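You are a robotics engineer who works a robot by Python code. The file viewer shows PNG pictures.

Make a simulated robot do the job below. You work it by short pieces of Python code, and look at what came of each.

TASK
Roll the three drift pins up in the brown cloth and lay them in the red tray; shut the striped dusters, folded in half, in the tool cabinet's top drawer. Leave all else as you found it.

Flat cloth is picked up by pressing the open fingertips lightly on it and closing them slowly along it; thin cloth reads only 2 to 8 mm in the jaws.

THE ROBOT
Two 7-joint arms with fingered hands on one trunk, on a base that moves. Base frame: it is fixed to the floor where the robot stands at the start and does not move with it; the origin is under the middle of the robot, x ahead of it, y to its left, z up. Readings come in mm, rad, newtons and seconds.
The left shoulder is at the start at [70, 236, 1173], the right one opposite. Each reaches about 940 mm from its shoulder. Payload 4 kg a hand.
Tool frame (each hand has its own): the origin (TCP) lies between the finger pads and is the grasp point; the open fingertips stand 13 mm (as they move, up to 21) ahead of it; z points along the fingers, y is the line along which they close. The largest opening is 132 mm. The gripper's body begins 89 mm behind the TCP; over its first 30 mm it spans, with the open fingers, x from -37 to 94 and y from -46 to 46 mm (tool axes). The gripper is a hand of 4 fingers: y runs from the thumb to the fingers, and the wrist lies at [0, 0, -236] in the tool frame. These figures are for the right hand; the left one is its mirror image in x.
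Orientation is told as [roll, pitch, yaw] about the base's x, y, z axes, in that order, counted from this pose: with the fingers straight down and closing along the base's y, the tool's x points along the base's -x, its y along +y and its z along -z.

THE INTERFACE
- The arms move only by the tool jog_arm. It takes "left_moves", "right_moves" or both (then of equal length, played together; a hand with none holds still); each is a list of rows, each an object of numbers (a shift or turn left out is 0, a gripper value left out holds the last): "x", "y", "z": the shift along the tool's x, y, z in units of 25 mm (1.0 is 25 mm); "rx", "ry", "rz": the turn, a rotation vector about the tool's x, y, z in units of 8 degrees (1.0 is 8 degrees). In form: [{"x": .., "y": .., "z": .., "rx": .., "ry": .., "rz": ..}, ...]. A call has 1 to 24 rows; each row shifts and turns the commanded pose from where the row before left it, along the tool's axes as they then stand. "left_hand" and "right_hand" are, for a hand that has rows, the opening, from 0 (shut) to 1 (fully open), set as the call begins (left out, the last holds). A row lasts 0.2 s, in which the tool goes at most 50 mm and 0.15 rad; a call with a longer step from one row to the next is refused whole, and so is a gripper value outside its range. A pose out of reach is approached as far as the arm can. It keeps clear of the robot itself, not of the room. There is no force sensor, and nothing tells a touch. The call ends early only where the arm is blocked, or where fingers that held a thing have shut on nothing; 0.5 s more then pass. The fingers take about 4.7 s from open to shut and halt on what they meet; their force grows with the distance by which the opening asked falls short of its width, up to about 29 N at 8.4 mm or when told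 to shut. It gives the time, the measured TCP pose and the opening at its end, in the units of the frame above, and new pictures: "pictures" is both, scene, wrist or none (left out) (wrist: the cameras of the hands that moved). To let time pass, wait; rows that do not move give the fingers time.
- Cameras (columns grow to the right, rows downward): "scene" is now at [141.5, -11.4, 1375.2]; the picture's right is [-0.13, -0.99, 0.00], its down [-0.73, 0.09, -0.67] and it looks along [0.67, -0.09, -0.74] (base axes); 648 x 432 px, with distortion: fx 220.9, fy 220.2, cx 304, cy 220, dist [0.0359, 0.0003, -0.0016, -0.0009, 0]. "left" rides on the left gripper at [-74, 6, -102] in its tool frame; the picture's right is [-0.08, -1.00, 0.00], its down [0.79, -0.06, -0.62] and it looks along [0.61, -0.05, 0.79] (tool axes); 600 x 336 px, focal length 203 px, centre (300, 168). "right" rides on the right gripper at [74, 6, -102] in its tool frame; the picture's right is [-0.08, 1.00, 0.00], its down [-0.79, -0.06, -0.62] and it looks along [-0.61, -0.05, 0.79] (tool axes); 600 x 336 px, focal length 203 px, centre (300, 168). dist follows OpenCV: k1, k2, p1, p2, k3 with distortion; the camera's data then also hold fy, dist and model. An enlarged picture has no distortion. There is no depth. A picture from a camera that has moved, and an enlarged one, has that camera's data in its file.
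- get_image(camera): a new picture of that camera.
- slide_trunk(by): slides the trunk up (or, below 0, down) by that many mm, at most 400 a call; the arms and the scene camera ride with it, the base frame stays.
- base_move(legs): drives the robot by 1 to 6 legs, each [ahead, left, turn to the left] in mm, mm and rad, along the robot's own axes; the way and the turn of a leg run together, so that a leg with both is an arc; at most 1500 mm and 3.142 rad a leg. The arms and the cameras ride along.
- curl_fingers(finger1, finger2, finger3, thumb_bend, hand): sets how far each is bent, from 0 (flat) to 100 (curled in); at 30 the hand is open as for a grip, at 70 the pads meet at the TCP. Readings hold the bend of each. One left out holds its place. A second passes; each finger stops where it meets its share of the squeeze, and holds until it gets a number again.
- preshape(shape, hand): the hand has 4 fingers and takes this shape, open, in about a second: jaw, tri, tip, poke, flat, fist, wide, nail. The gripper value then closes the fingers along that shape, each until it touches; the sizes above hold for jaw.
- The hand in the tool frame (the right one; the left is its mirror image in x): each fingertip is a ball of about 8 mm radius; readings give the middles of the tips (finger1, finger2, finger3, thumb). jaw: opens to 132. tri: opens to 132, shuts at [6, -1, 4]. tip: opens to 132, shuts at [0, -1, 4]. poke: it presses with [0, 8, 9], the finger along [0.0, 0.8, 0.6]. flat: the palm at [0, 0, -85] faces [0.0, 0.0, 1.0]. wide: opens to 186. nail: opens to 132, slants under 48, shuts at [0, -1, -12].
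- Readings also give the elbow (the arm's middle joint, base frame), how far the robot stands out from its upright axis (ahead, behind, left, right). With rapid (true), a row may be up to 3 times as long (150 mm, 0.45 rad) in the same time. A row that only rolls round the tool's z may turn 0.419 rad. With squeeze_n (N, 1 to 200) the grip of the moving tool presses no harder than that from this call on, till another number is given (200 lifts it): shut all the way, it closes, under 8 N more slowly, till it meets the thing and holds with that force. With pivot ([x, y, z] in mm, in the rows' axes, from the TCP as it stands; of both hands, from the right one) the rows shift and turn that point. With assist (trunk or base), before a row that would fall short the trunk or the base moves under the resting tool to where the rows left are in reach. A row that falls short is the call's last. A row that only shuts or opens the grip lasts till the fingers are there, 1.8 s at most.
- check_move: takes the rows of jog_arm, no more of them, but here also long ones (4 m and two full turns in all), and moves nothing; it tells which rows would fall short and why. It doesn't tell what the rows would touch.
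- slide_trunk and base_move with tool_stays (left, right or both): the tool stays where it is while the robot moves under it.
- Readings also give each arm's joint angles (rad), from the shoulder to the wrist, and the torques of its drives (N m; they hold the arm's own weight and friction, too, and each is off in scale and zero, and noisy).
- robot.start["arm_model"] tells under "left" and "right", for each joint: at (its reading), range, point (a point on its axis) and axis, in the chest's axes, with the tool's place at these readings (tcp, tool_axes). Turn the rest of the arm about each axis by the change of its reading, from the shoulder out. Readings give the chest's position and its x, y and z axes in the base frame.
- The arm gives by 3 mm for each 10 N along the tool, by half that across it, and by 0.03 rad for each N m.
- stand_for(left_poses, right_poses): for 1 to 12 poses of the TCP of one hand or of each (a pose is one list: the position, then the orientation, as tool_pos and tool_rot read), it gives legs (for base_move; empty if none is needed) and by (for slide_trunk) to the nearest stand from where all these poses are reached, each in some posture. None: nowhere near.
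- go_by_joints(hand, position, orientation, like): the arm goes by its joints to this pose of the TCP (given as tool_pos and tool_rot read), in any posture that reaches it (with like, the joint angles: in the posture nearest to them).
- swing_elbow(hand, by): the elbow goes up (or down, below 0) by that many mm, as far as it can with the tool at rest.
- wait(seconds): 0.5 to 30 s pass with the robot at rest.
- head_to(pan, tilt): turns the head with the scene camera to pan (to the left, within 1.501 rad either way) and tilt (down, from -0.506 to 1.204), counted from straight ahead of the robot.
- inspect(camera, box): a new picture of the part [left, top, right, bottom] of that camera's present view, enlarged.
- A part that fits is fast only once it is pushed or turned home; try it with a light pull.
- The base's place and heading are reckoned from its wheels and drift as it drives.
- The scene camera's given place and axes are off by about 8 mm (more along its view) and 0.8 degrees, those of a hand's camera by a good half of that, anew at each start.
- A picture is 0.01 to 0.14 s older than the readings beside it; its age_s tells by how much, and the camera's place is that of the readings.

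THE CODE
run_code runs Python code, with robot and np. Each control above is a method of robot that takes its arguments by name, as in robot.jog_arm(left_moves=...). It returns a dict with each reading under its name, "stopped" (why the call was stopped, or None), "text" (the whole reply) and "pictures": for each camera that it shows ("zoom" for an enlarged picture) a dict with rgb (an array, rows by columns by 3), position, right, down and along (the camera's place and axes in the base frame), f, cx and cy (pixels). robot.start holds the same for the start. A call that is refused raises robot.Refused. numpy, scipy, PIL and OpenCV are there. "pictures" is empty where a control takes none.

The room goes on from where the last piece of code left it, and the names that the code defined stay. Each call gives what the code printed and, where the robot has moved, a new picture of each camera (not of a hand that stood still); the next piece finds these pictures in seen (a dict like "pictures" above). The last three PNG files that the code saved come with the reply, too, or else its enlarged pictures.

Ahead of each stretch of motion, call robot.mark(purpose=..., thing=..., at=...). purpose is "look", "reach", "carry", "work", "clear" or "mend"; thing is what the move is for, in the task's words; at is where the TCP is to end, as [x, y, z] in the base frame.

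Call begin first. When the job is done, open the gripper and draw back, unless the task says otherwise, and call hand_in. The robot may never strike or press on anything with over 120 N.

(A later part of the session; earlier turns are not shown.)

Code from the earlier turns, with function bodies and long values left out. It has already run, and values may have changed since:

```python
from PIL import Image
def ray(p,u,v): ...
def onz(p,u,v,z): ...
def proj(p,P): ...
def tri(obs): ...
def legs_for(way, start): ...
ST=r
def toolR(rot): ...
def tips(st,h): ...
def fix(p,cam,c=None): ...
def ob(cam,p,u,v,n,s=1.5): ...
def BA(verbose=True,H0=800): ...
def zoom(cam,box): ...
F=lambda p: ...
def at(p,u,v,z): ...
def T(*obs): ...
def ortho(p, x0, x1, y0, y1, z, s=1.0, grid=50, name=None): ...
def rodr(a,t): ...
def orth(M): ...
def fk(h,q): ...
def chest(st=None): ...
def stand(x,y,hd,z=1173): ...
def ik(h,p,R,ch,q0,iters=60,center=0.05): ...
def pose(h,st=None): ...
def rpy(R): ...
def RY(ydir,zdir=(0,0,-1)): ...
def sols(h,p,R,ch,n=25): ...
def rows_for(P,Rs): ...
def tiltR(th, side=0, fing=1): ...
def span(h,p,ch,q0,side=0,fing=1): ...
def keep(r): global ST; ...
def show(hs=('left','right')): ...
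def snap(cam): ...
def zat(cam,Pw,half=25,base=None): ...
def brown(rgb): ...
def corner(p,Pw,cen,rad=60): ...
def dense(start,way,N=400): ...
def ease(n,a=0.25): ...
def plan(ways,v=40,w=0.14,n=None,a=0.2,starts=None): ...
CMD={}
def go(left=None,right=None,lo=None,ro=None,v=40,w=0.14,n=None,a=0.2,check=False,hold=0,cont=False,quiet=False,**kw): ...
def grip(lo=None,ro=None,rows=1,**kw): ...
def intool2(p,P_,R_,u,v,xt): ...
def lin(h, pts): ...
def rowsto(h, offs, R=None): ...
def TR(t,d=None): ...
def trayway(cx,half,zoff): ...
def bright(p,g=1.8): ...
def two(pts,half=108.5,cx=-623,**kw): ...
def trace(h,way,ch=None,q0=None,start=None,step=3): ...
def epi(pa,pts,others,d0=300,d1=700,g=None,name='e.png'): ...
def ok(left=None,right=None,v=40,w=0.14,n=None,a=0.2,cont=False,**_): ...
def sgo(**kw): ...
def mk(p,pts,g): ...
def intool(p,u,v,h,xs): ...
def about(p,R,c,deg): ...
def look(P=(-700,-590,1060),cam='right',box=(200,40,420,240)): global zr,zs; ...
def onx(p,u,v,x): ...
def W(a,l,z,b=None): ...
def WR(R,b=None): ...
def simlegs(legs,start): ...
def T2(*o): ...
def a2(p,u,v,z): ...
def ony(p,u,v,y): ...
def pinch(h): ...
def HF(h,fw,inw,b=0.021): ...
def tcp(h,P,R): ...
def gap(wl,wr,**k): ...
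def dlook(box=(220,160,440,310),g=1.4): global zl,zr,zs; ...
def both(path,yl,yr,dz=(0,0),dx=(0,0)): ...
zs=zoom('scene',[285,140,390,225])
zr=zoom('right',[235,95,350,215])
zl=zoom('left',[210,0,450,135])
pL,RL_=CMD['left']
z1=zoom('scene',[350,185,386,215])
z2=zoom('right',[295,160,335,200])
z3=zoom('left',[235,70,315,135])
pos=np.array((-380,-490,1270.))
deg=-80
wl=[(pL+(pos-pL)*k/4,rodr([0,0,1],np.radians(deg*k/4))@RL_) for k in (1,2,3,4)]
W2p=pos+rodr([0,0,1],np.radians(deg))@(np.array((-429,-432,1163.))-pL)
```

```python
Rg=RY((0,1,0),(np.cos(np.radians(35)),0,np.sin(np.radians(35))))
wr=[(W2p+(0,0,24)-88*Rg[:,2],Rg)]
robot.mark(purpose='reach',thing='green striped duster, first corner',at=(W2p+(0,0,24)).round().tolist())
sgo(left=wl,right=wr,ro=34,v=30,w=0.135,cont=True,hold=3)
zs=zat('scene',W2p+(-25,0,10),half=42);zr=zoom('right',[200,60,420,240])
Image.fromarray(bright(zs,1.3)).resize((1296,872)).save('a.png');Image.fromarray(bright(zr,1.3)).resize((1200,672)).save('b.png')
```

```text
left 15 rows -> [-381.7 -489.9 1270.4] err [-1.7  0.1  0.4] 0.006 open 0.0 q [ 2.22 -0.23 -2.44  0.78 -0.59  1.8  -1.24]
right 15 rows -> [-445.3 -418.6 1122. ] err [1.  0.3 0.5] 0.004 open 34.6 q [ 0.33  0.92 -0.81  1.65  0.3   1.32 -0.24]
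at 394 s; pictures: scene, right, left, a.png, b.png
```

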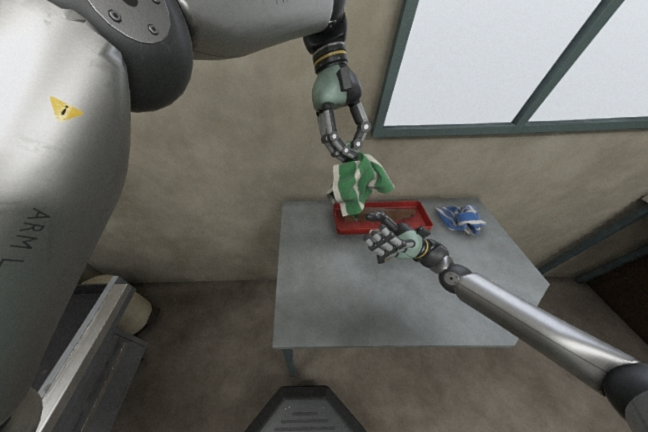

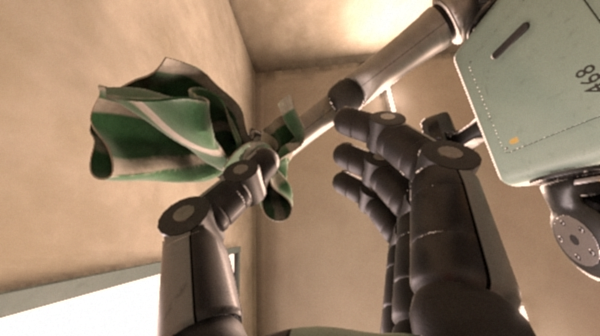

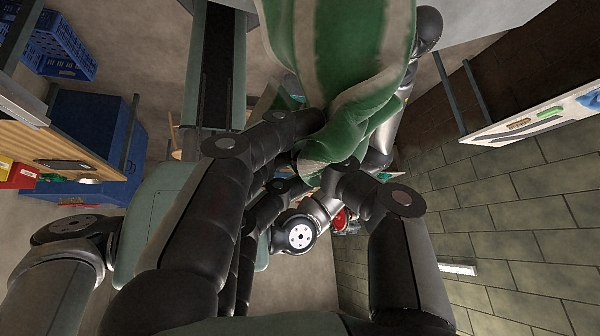

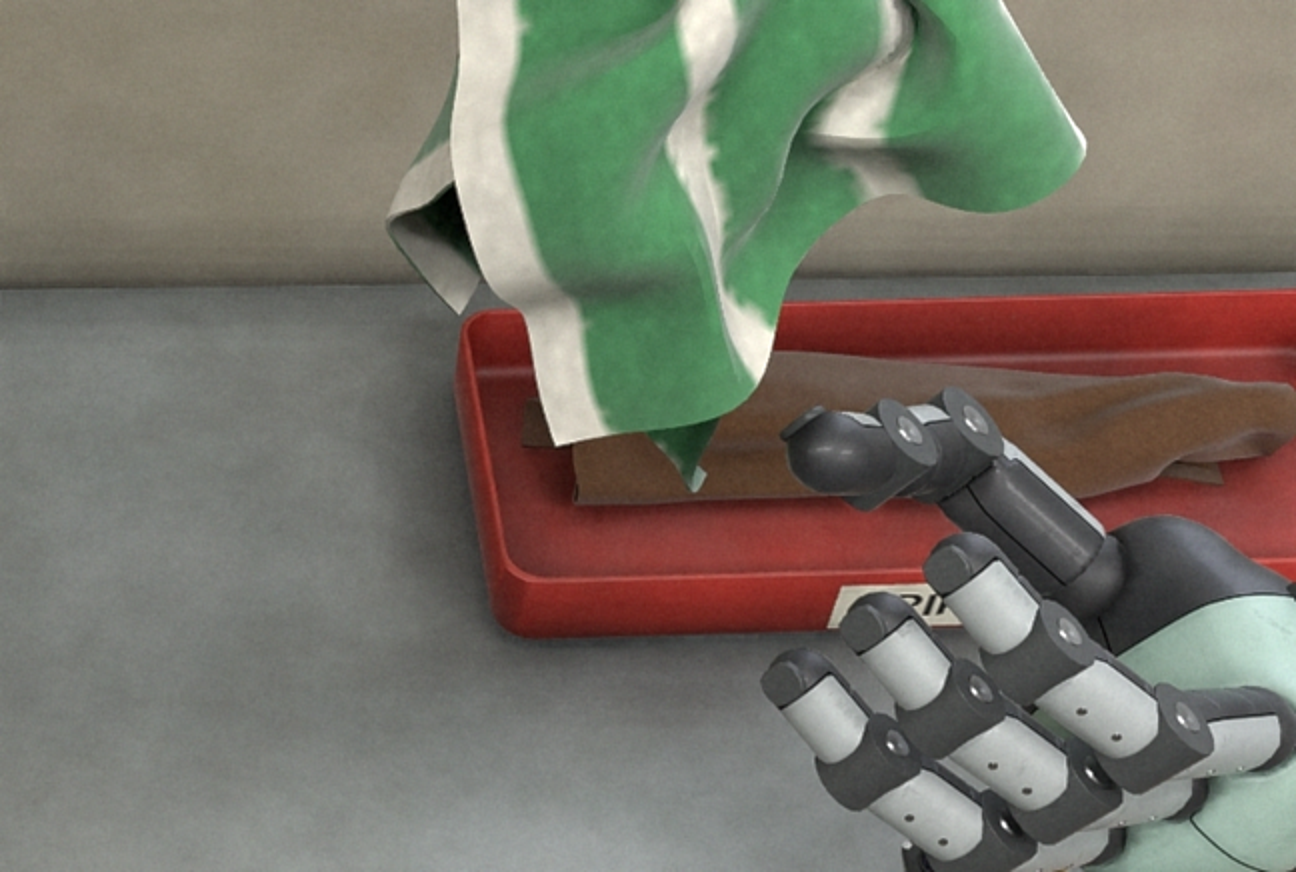

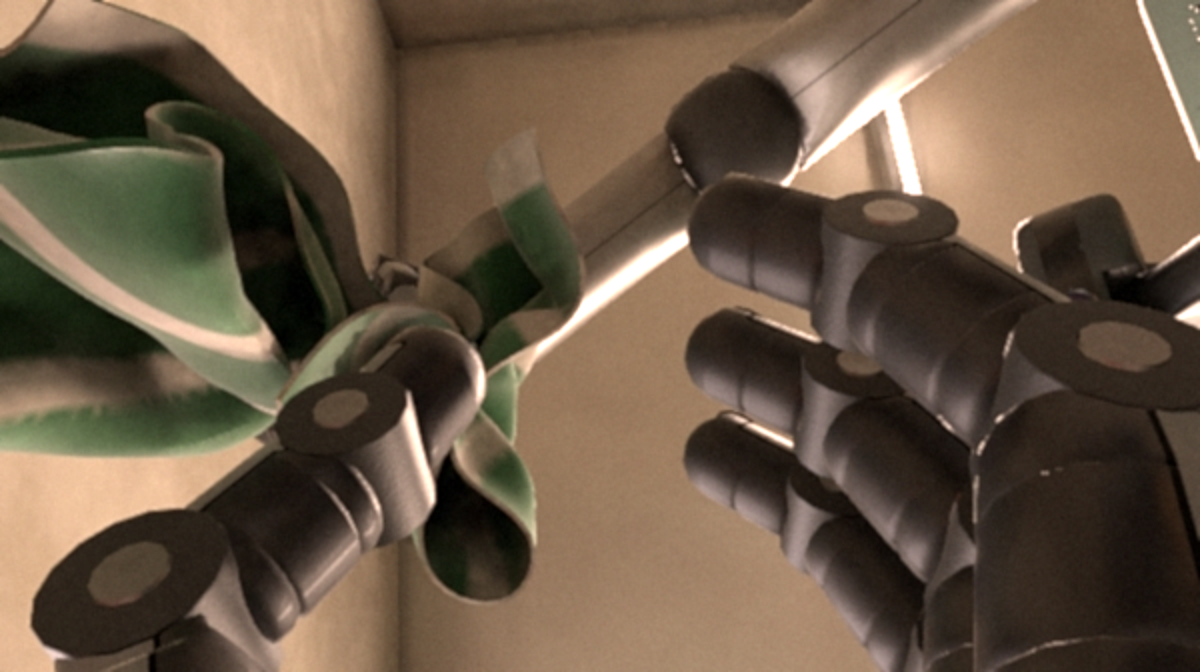

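```python
pr=np.array([(proj(F(zs),t)*2) for t in tips(ST,'right')]);act=np.array([(803,683),(882,627),(965,568),(828,452)]);print((act-pr).round(0))
du,dv=(act-pr).mean(0)
pts={}
for nm,a,b_ in (('C',(555,447),(533,127)),('sw',(608,436),(545,185)),('s1',(757,383),(582,290)),('l1',(525,315),(490,165)),('l2',(470,260),(425,265))):
    P,e=T2((zs,a[0]-du,a[1]-dv),(zr,*b_));pts[nm]=P;print(nm,P.round(1),e)
```

```text
[[28.  3.]
 [28.  1.]
 [30.  1.]
 [24.  1.]]
C [-373.7 -428.6 1146.7] [0.2 0.2]
sw [-384.8 -426.7 1152.2] [0.9 0.9]
s1 [-408.  -420.7 1171.1] [3.7 3.7]
l1 [-365.6 -442.6 1172.6] [0.6 0.6]
l2 [-369.8 -460.6 1182.5] [15.9 15.9]
at 394 s; pictures: none, as the robot has not moved
```

```python
Rg=RY((0.15,1,0.1),(0.76,-0.2,0.62));pc=np.array([-384.5,-433.5,1176.5]);tc=pc-4*Rg[:,2]
sgo(right=[(tc-45*Rg[:,2],Rg),(tc,Rg)],v=16,cont=True)
look(pc,'right')
```

```text
right 6 rows -> [-386.4 -432.6 1174.1] err [1.1 0.1 0.1] 0.006 open 34.6 q [ 0.3   0.9  -0.83  1.9   0.37  0.92 -0.27]
at 396 s; pictures: scene, right, a.png, b.png
```

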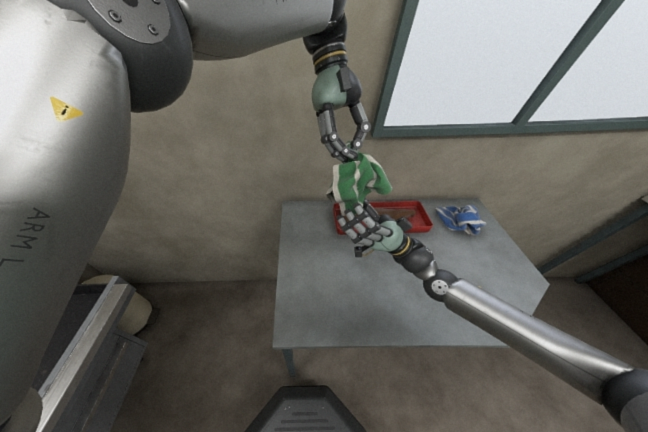

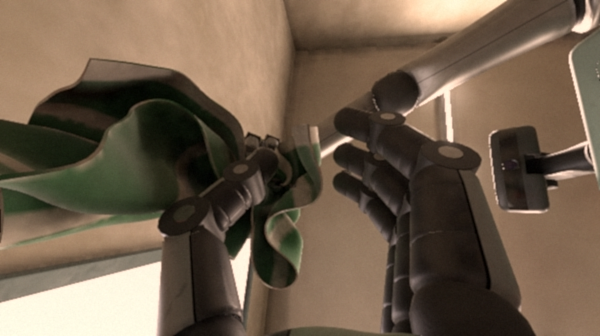

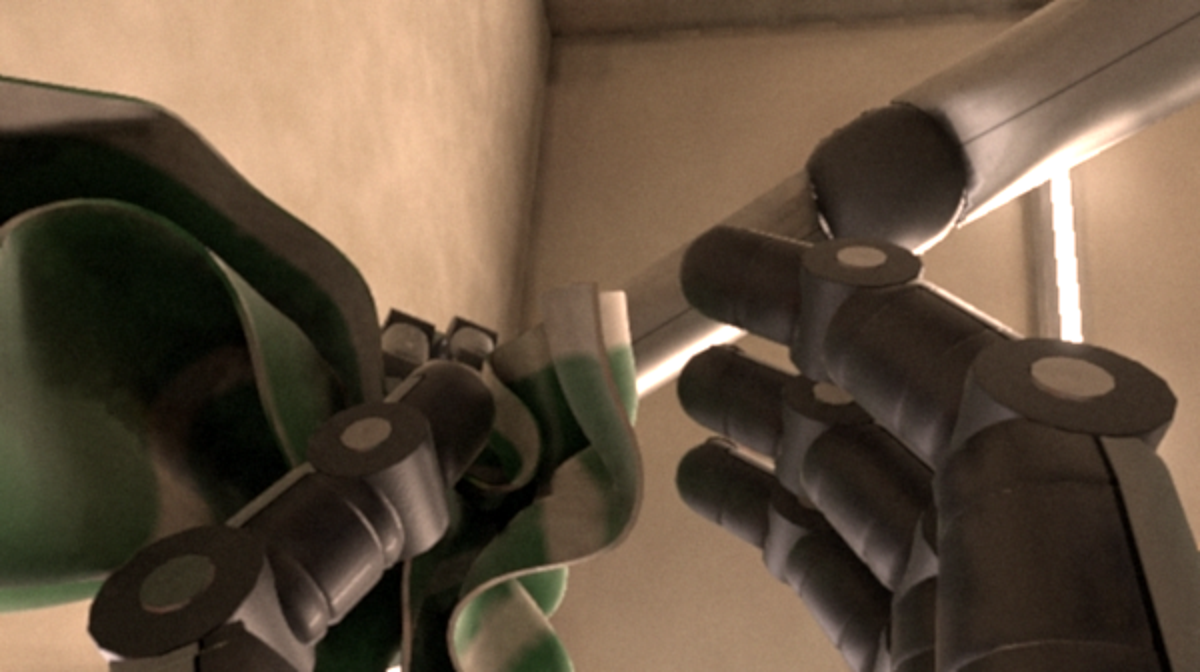

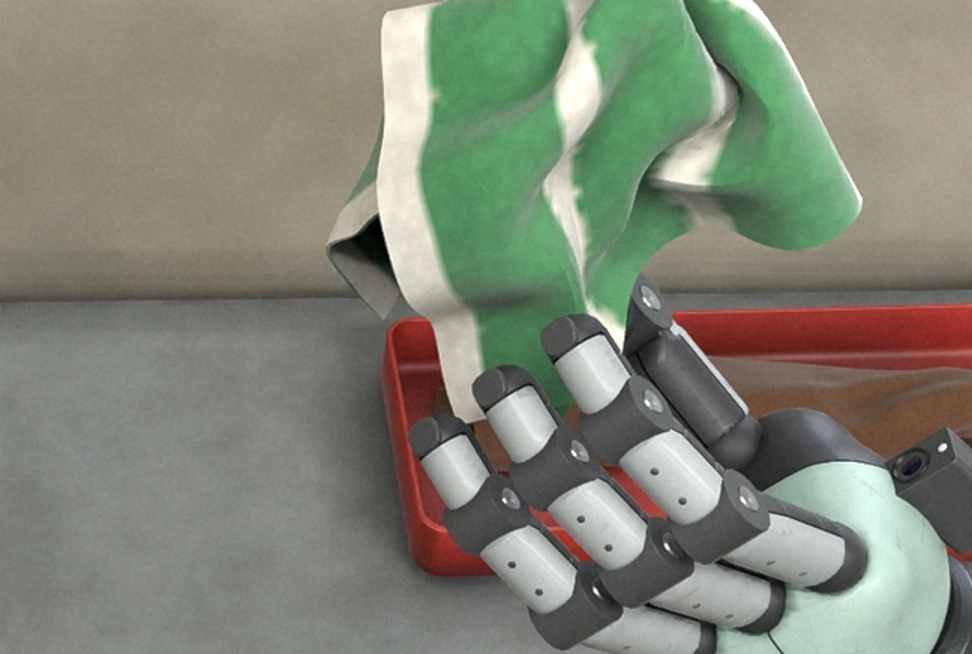

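```python
pinch('right')
look(pc,'right')
```

```text
right [70.0, 70.0, 69.0, 70.0] [[22.3, 8.0, 5.2], [-0.4, 9.6, 3.5], [-23.2, 9.1, 5.2], [0.5, -8.9, 2.8]] gap 18.5
at 398 s; pictures: scene, right, a.png, b.png
```

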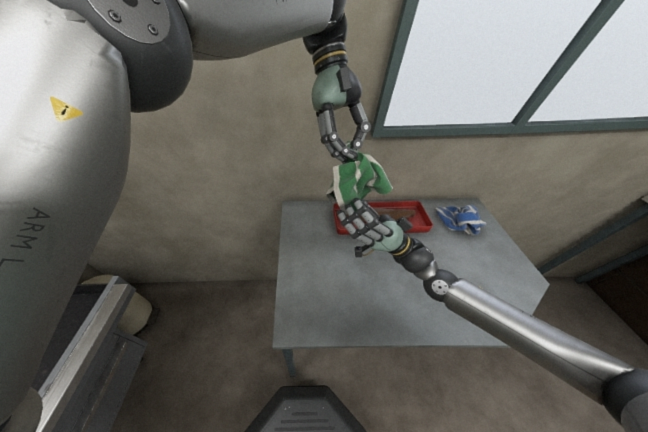

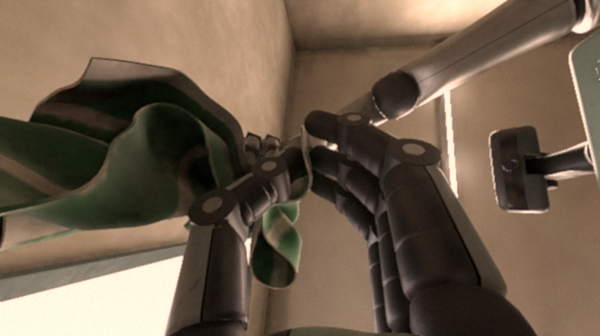

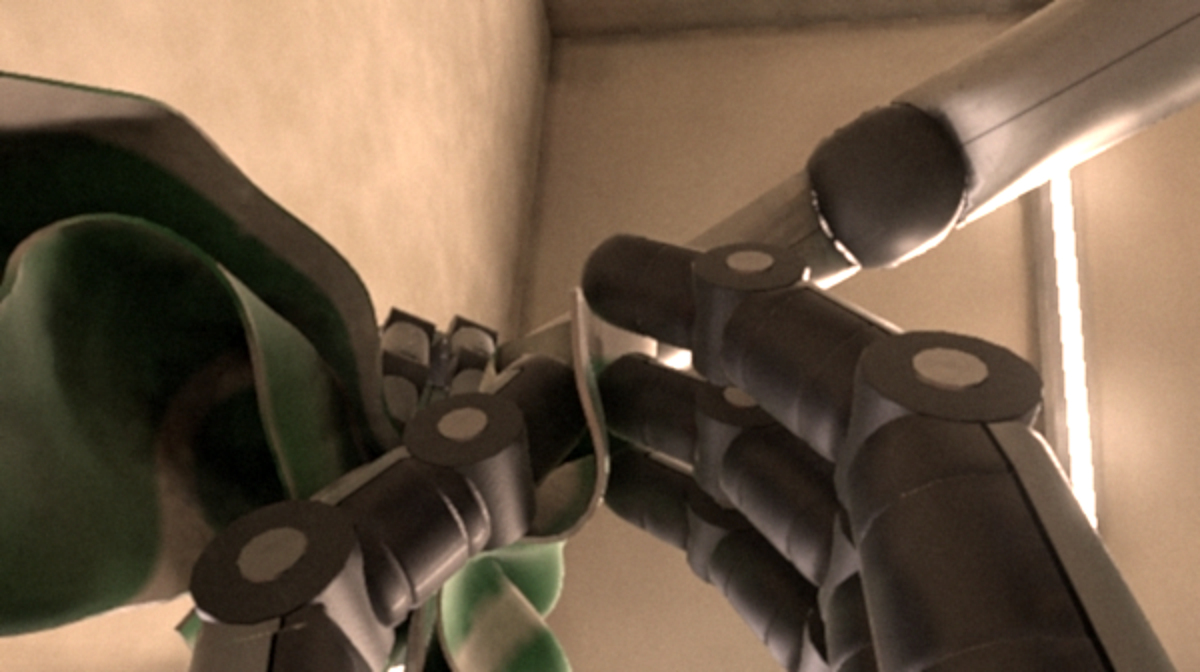

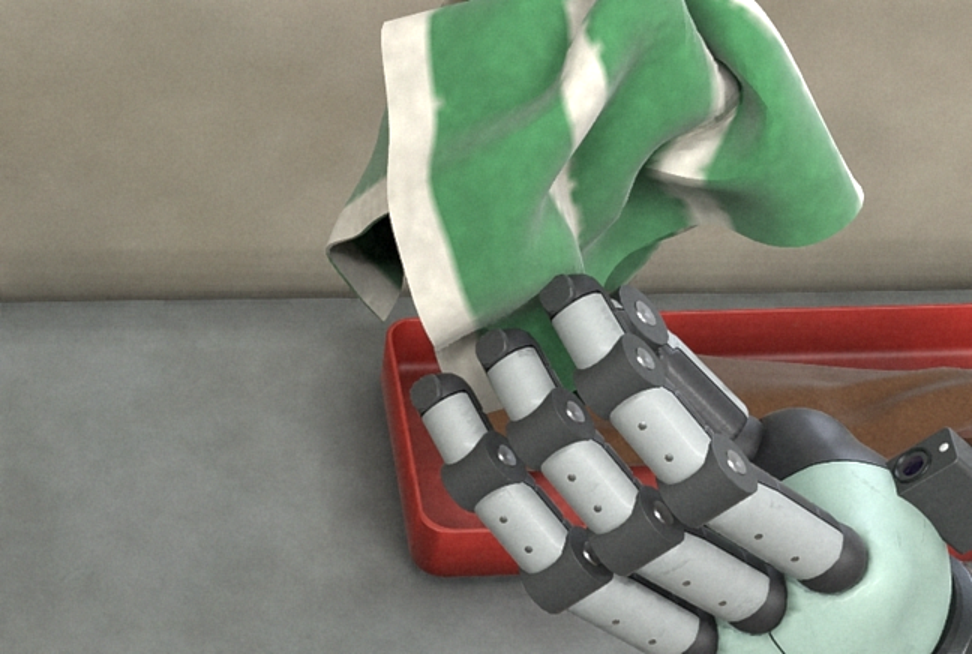

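```python
pL,RL_=CMD['left']
Rr3=RY((0,1,0),(0.8,-0.1,-0.55))
wr=[((-445,-440,1205),RY((0.1,1,0.05),(0.97,-0.15,0.15))),((-478,-455,1275),Rr3)]
wl=[((-378,-480,1262),rodr([0,0,1],np.radians(25))@RL_),((-375,-468,1245),rodr([0,0,1],np.radians(60))@RL_)]
print(gap(wl,wr,v=24,w=0.125));ql=trace('left',wl);qr=trace('right',wr)
Rr4=RY((0,1,0),(0.55,-0.15,-0.82))
wr2=[((-455,-460,1335),Rr4)]
RgL2=RY((0,1,0),(-1,-0.2,0.15))
wl2=[((-310,-455,1225),RY((0,1,0),(-0.7,-0.1,-0.7))),((-270,-440,1110),RY((0,1,0),(-0.97,-0.2,-0.15))),((-275,-435,1070),RgL2)]
trace('left',wl2,q0=ql,start=wl[-1]);trace('right',wr2,q0=qr,start=wr[-1])
r=robot.check_move(right_moves=[{'x':0.}]);print(r.get('right_bend'),r.get('right_fingertips'))
```

```text
[105. 102.  98.  94.  92.  90.  88.  88.  89.  92.  96. 101. 103.]
left worst 0.0 margin 0.17 q [ 2.06  0.39 -1.65  1.61 -0.98  0.62 -0.3 ] elbow [  52. -323. 1455.]
right worst 0.0 margin 0.34 q [ 1.74  1.19 -1.26  1.83 -1.13  0.8  -0.48] elbow [-830. -158. 1335.]
left worst 0.0 margin 0.36 q [ 0.73  0.99 -1.34  1.94  0.15  0.54 -0.56] elbow [ 226. -180. 1144.]
right worst 0.0 margin 0.2 q [ 2.4   0.9  -1.8   1.74 -1.24  0.81 -0.41] elbow [-771. -175. 1472.]
None None
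at 398 s; pictures: scene
```

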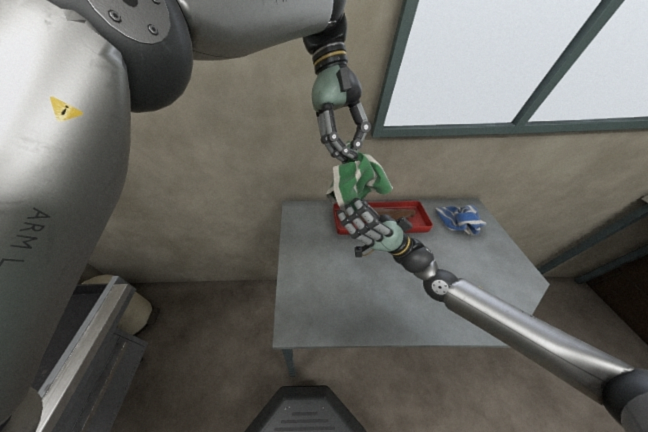

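```python
robot.mark(purpose='work',thing='green striped duster, hang it from its corner',at=[-455,-460,1335])
sgo(left=wl,right=wr,v=24,w=0.125,cont=True)
print(ST['right_bend'],ST['right_fingertips'])
look((-430,-460,1230),'right')
```

```text
left 12 rows -> [-375.8 -468.  1245.4] err [-0.8  0.   0.4] 0.003 open 0.0 q [ 2.05  0.39 -1.62  1.62 -1.01  0.61 -0.3 ]
right 12 rows -> [-475.1 -454.  1274.7] err [ 2.9  1.  -0.3] 0.003 open 13.7 q [ 1.52  1.16 -0.95  1.84 -1.27  0.74 -0.51]
[70.0, 70.0, 70.0, 70.0] [[22.3, 8.0, 5.2], [-0.4, 9.6, 3.5], [-22.3, 7.9, 4.9], [0.5, -8.9, 2.8]]
at 402 s; pictures: scene, right, left, a.png, b.png
```

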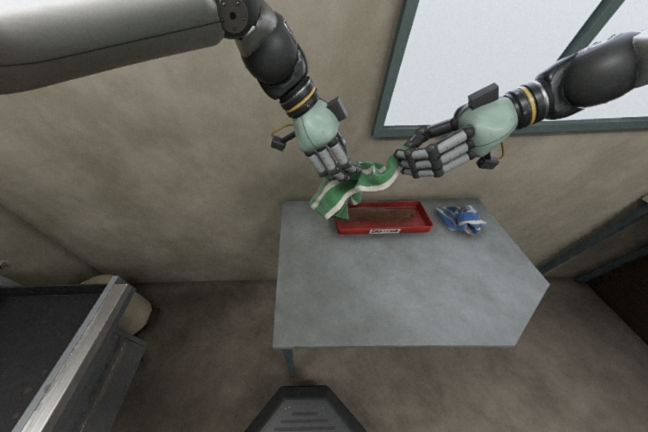

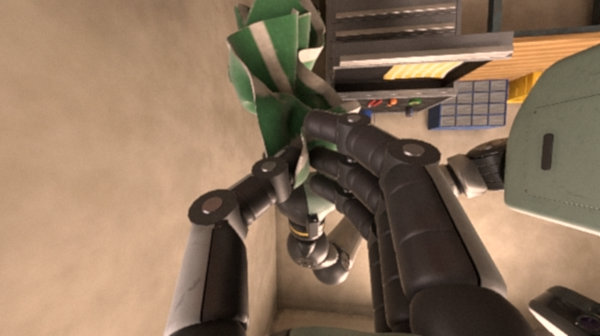

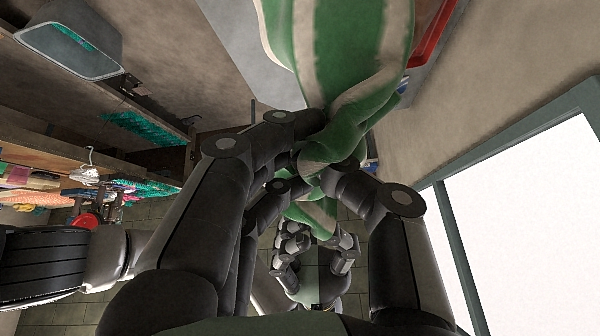

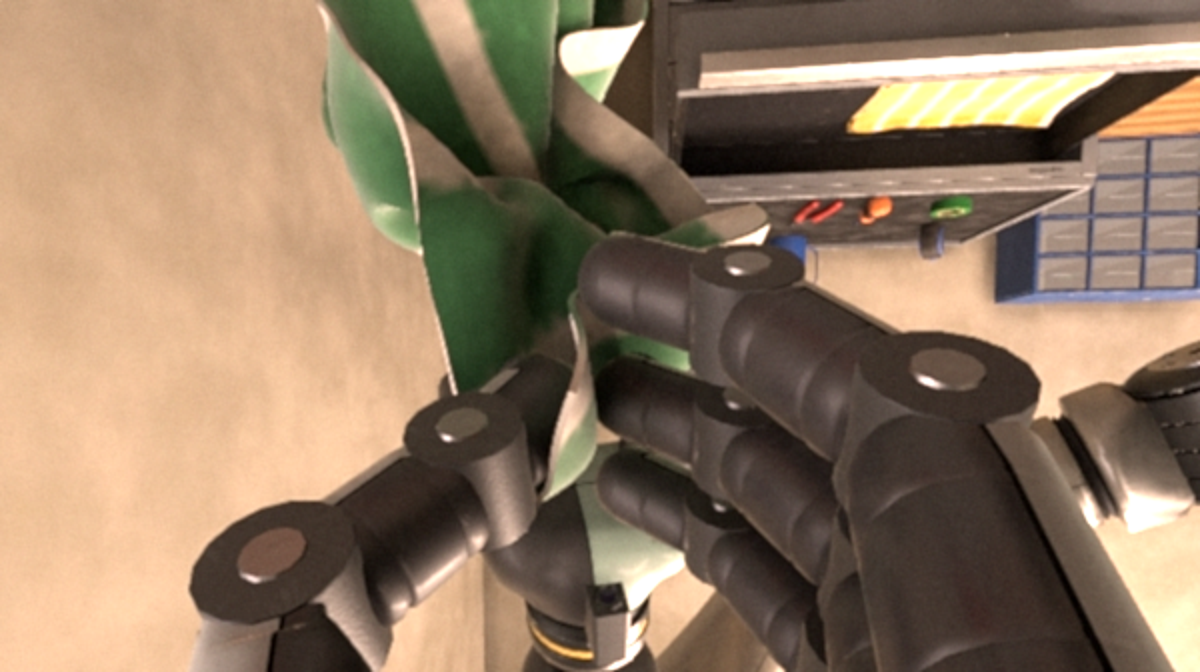

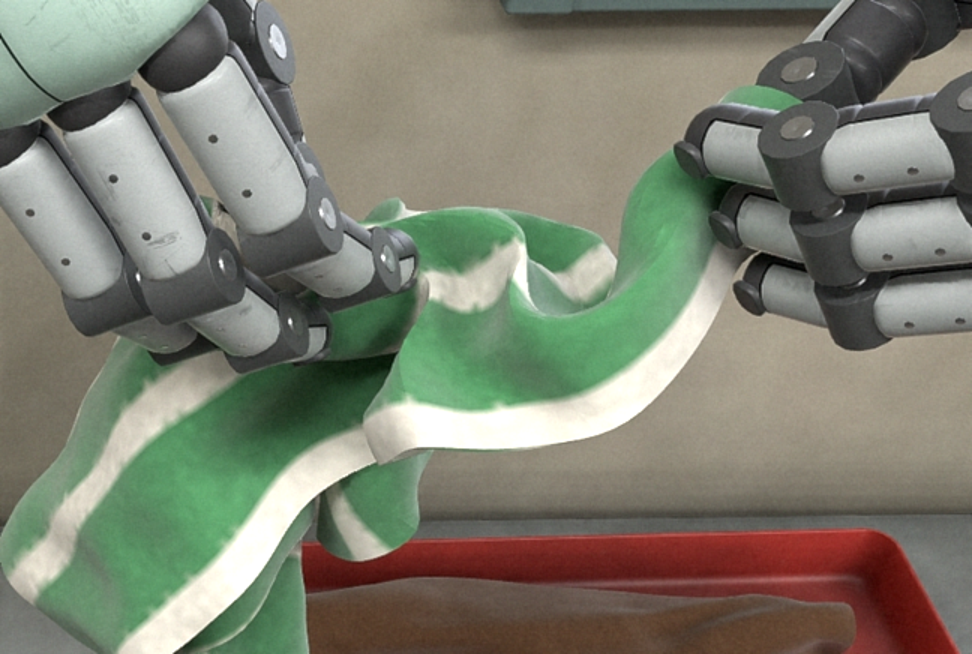

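```python
grip(lo=40,rows=5)
sgo(left=wl2,right=wr2,v=28,w=0.13,cont=True,hold=3)
print(ST['right_bend'],ST['right_fingertips'])
zs=zoom('scene',[280,120,480,320]);Image.fromarray(bright(zs,1.4)).resize((1296,872)).save('a.png')
zl=snap('left');Image.fromarray(bright(zl,1.7)).resize((1200,672)).save('b.png')
```

```text
open 39.7 13.9 t 403.8
left 15 rows -> [-275.6 -434.9 1070.7] err [-0.6  0.1  0.7] 0.003 open 39.7 q [ 0.95  1.   -1.65  1.95  0.34  0.52 -0.49]
right 15 rows -> [-453.7 -459.7 1334.6] err [ 1.3  0.3 -0.4] 0.002 open 13.9 q [ 2.19  0.91 -1.48  1.72 -1.45  0.71 -0.47]
[70.0, 70.0, 70.0, 70.0] [[22.3, 8.0, 5.2], [0.2, 8.2, 4.9], [-22.3, 7.9, 4.9], [0.5, -8.9, 2.8]]
at 409 s; pictures: scene, right, left, a.png, b.png
```

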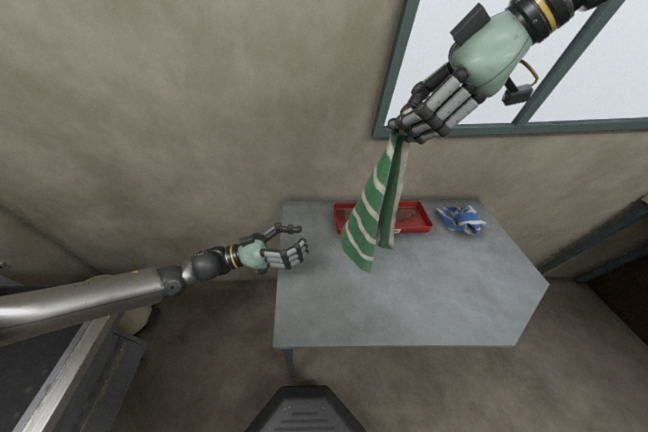

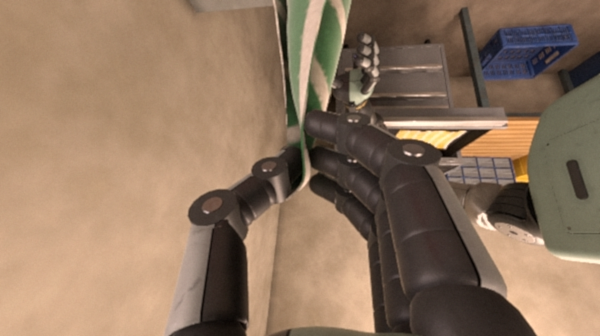

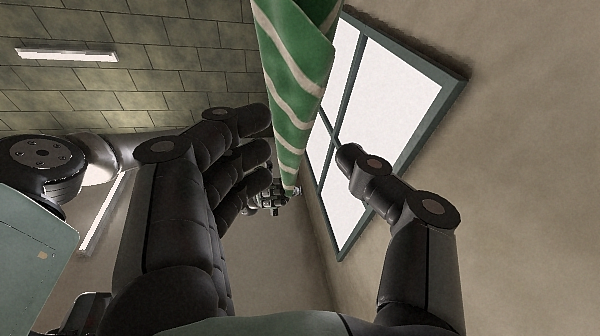

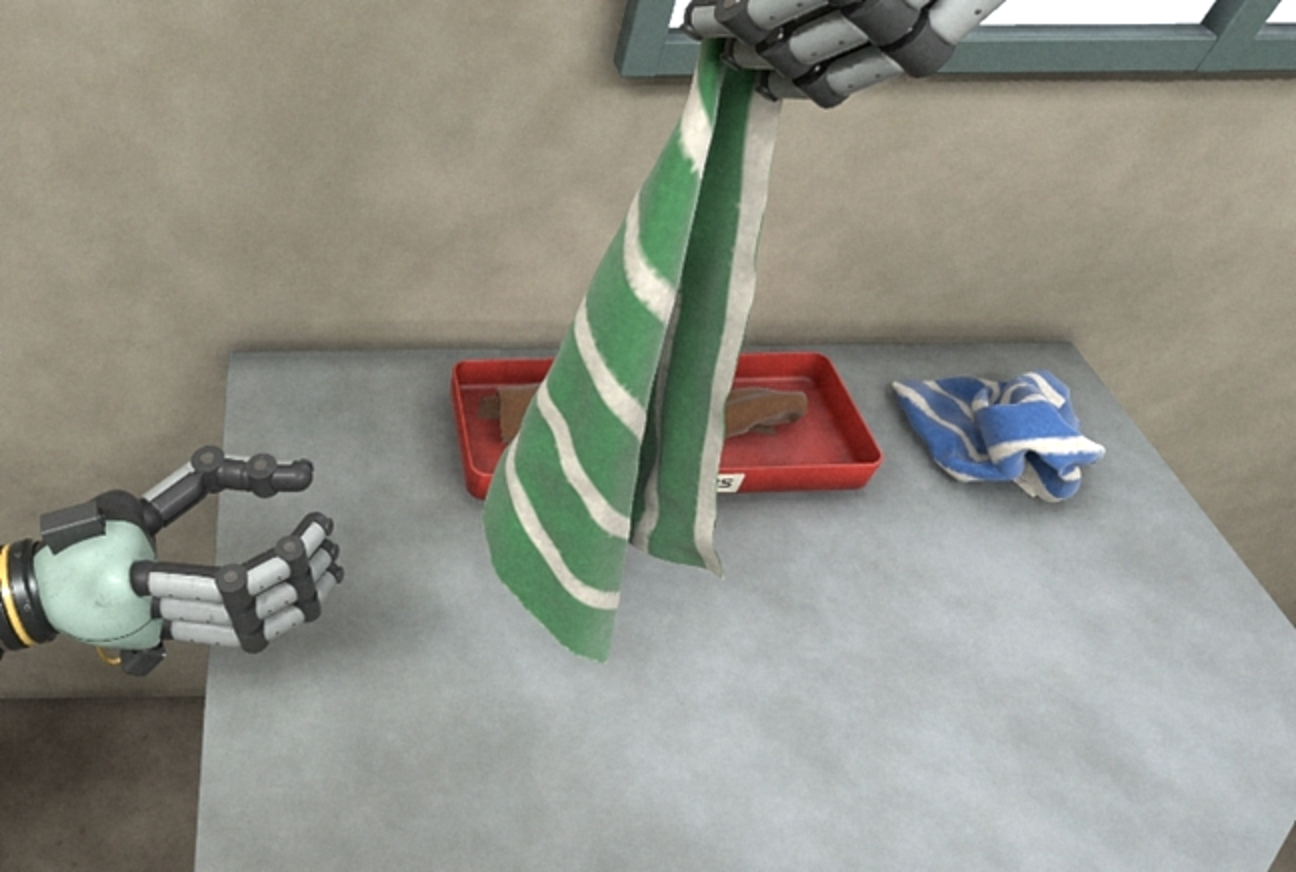

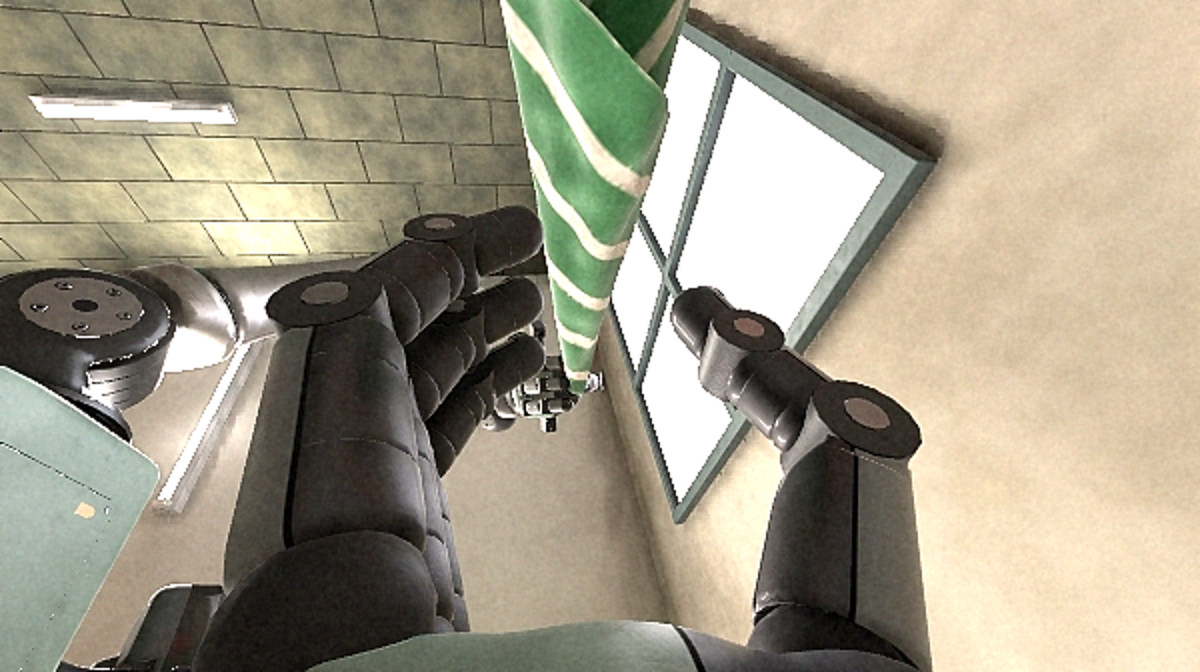

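```python
zs=zoom('scene',[320,200,420,280]);zl=zoom('left',[230,0,400,110])
Image.fromarray(bright(zs,1.4)).resize((1296,872)).save('a.png');Image.fromarray(bright(zl,1.5)).resize((1200,672)).save('b.png')
zr=zoom('right',[230,0,400,110]);Image.fromarray(bright(zr,1.3)).resize((1200,672)).save('c.png')
```

```text
at 411 s; pictures: a.png, b.png, c.png
```

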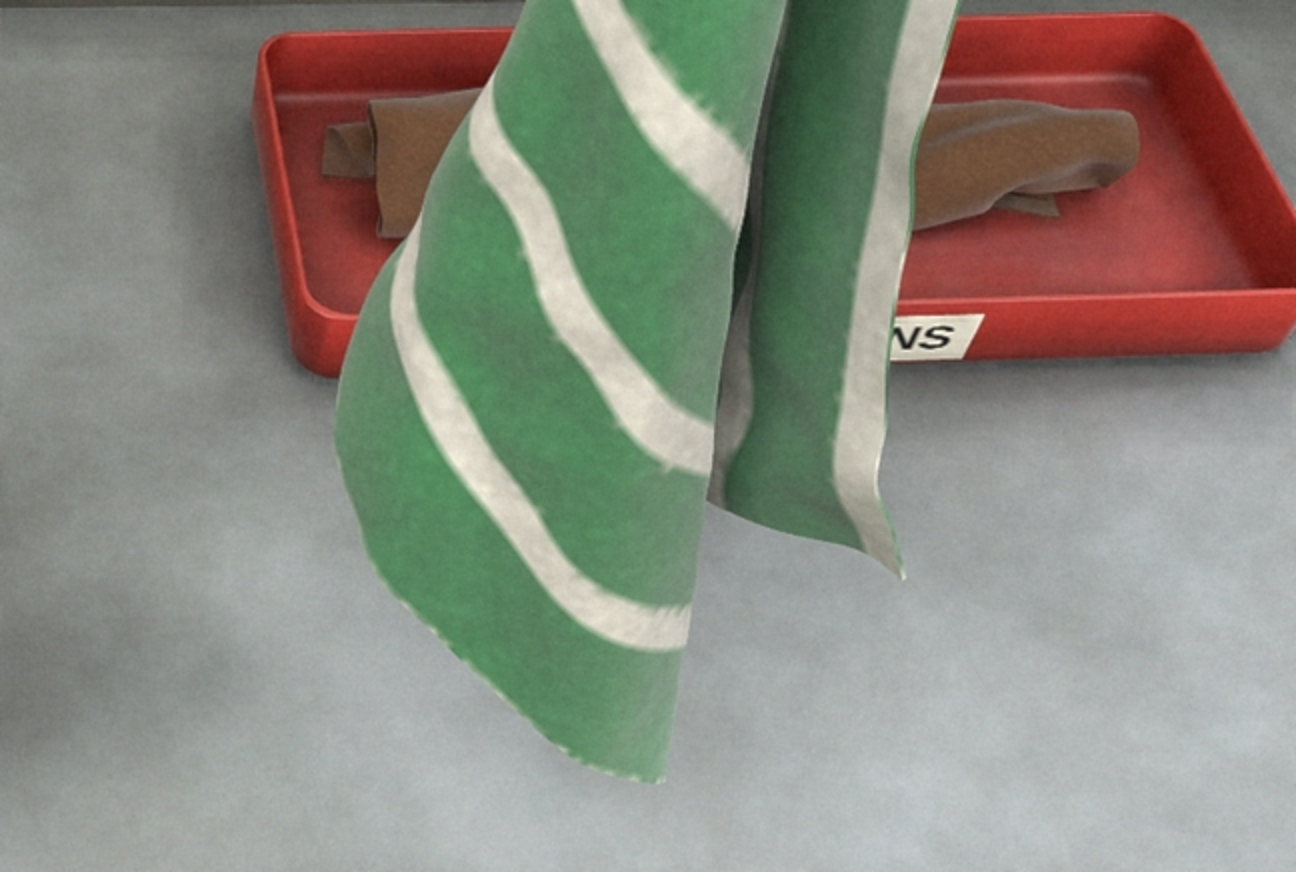

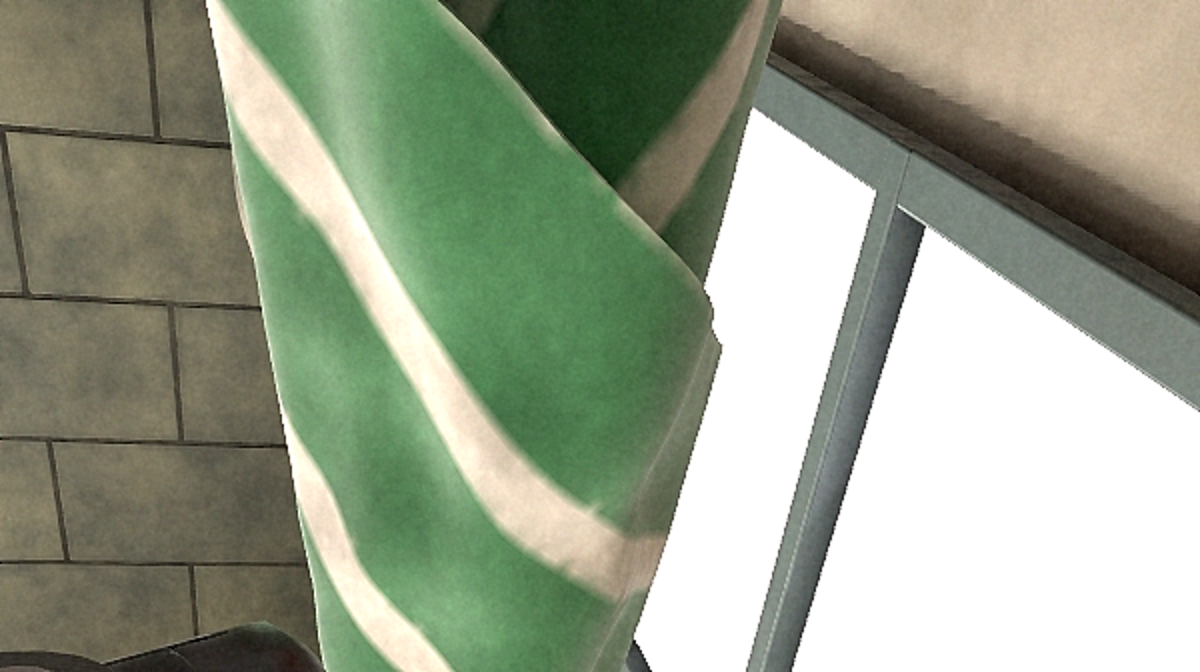

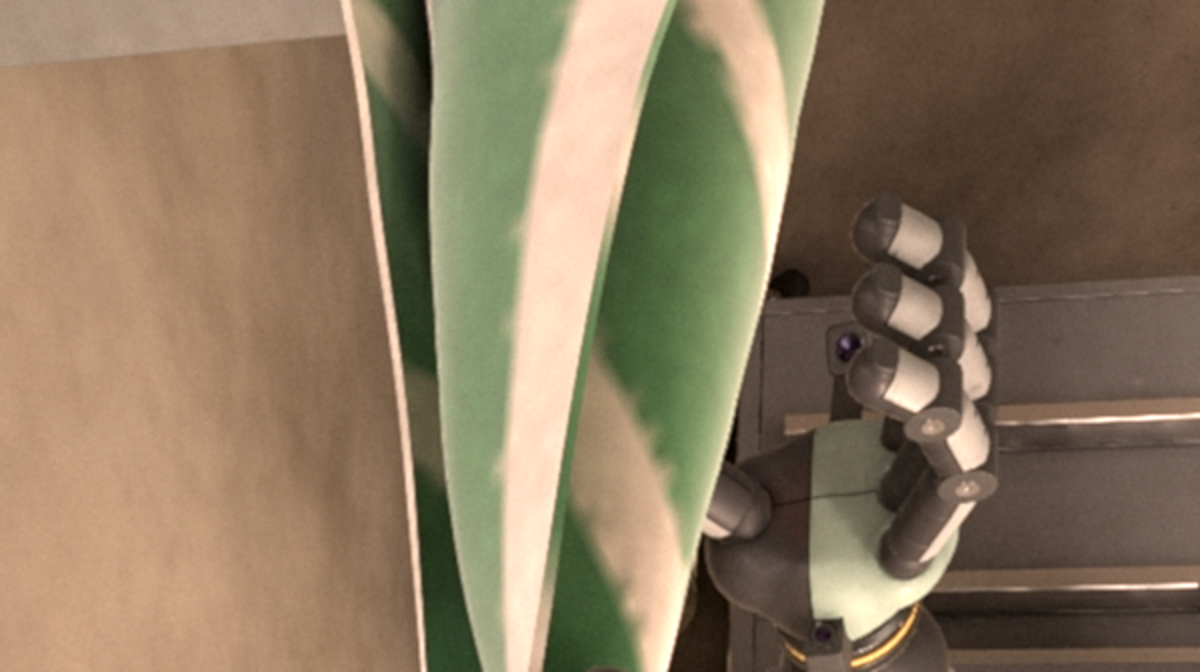

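```python
pin=pose('right')[0]+4*pose('right')[1][:,2]
def onsphere(p,u,v,C,r):
    o,d=ray(F(p),u,v);b=(o-C)@d;D=b*b-((o-C)@(o-C)-r*r)
    return [(o+d*(-b+s*np.sqrt(max(D,0)))).round(0) for s in (-1,1)]
print('pin',pin.round(0))
for r_ in (262,275,290): print(r_,onsphere(zl,722/2,345/2,pin,r_))
print('crease',onsphere(zl,708/2,300/2,pin,282))
epi(zl,[(722/2,345/2),(708/2,295/2),(560/2,150/2),(445/2,5/2),(620/2,570/2)],[zs,zr],d0=180,d1=330,g={'scene':1.3,'right':1.3,'left':1.5})
```

```text
pin [-451. -460. 1331.]
262 [array([-460., -508., 1074.]), array([-550., -542., 1103.])]
275 [array([-418., -493., 1060.]), array([-593., -558., 1117.])]
290 [array([-385., -480., 1050.]), array([-626., -570., 1127.])]
crease [array([-416., -488., 1053.]), array([-592., -550., 1104.])]
at 411 s; pictures: e.png
```

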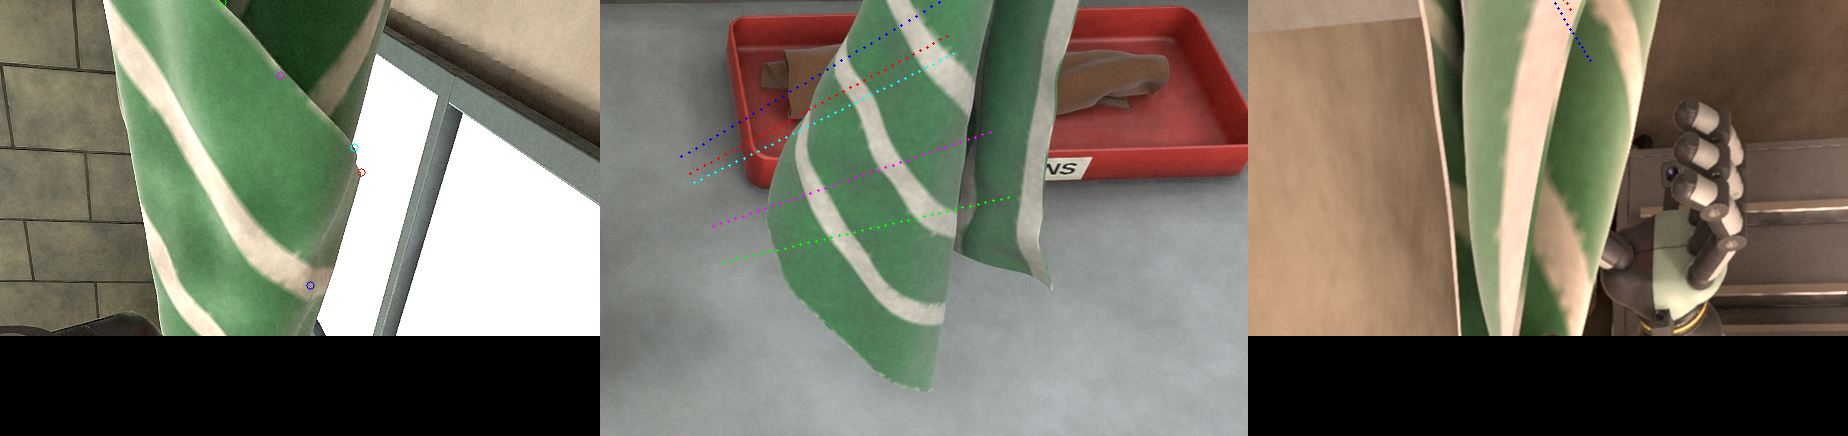

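```python
pR,RR_=CMD['right']
for deg,pos in ((-90,(-470,-500,1310)),(-120,(-470,-520,1300)),(-120,(-540,-520,1300)),(-150,(-500,-540,1290)),(-180,(-520,-520,1290)),(90,(-400,-420,1290)),(130,(-420,-400,1290))):
    n=6;way=[(pR+(np.array(pos)-pR)*k/n,rodr([0,0,1],np.radians(deg*k/n))@RR_) for k in range(1,n+1)]
    print(deg,pos,end=' ');trace('right',way,step=1);print(ok(right=way,cont=True))
```

```text
-90 (-470, -500, 1310) right worst 0.0 margin 0.1 q [ 2.63  0.52 -2.03  1.97 -1.36  0.26  1.35] elbow [-666. -177. 1568.]
True
-120 (-470, -520, 1300) right worst 0.0 margin 0.08 q [ 2.64  0.17 -2.25  1.72 -1.39  0.45  1.75] elbow [-551. -196. 1595.]
True
-120 (-540, -520, 1300) right worst 0.0 margin 0.05 q [ 2.65  0.34 -2.28  1.78 -1.42  0.35  1.65] elbow [-611. -188. 1586.]
True
-150 (-500, -540, 1290) right worst 0.0 margin 0.0 q [ 2.53 -0.11 -2.55  1.34 -1.47  0.75  1.9 ] elbow [-461. -232. 1568.]
True
-180 (-520, -520, 1290) right worst 83.2 margin 0.0 q [ 2.56 -0.05 -2.57  1.46 -1.47  0.84  2.37] elbow [-483. -227. 1575.]
CHECK: ['right hand would fall short: row 11, 12, 13 (row 11: joint 3, 5 at its end (1 is at the shoulder); short by 3.0 mm and 0.105 rad; no clear posture reaches the last pose from here; it does with the base -71.0 mm ahead and 71.0 to the left; it does with the tool turned by [-0.175, -0.175, 0.087] rad about the base axes; with assist the robot looks for a place from which the rows are in reach)']
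False
90 (-400, -420, 1290) right worst 57.3 margin 0.0 q [ 2.6   0.13 -2.57  1.47 -0.71  1.65 -1.73] elbow [-547. -215. 1583.]
CHECK: ['right hand would fall short: row 10, 11, 12 (row 10: joint 3 at its end (1 is at the shoulder); short by 1.0 mm and 0.07 rad; another posture of the arm reaches the last pose; with assist the robot looks for a place from which the rows are in reach)']
False
130 (-420, -400, 1290) right worst 131.4 margin 0.0 q [ 2.72 -0.21 -2.57  1.54 -1.33  1.63 -2.97] elbow [-427. -179. 1596.]
CHECK: ['right hand would fall short: row 10, 11, 12, 13, 14, 15, 16, 17, 18 (row 10: joint 3 at its end (1 is at the shoulder); short by 4.0 mm and 0.122 rad; the last pose is in reach with the trunk moved by 150.0 mm; with assist the robot looks for a place from which the rows are in reach)']
False
at 411 s; pictures: scene
```

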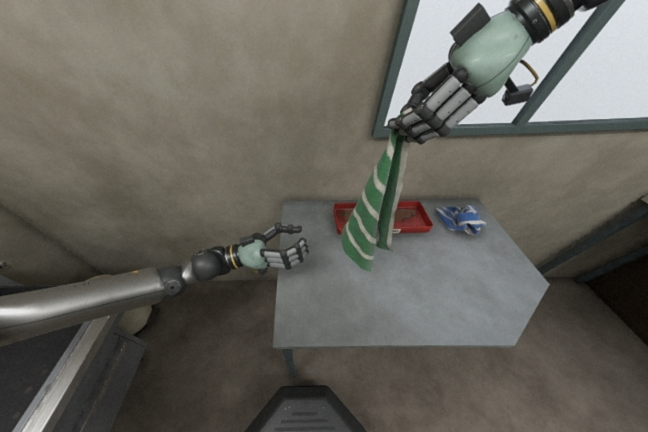

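```python
way=[(pR,RR_@rodr([0,0,1],-np.radians(125*k/5))) for k in range(1,6)]
trace('right',way)
robot.mark(purpose='work',thing='green striped duster, turn its second corner to the left hand',at=pR.round().tolist())
sgo(right=way,w=0.148,cont=True,hold=4)
print(ST['right_bend'],ST['right_fingertips'])
zs=zoom('scene',[280,120,480,320]);Image.fromarray(bright(zs,1.4)).resize((1296,872)).save('a.png')
zl=snap('left');Image.fromarray(bright(zl,1.7)).resize((1200,672)).save('b.png')
```

```text
right worst 0.0 margin 0.21 q [ 2.46  0.9  -1.89  1.75 -1.18  0.84 -2.57] elbow [-769. -167. 1481.]
right 21 rows -> [-453.7 -459.4 1335.1] err [1.3 0.6 0.1] 0.003 open 13.9 q [ 2.56  0.89 -2.01  1.78 -1.08  0.87 -2.52]
[70.0, 70.0, 70.0, 70.0] [[22.3, 8.0, 5.2], [0.2, 8.2, 4.9], [-22.3, 7.9, 4.9], [0.5, -8.9, 2.8]]
at 416 s; pictures: scene, right, a.png, b.png
```

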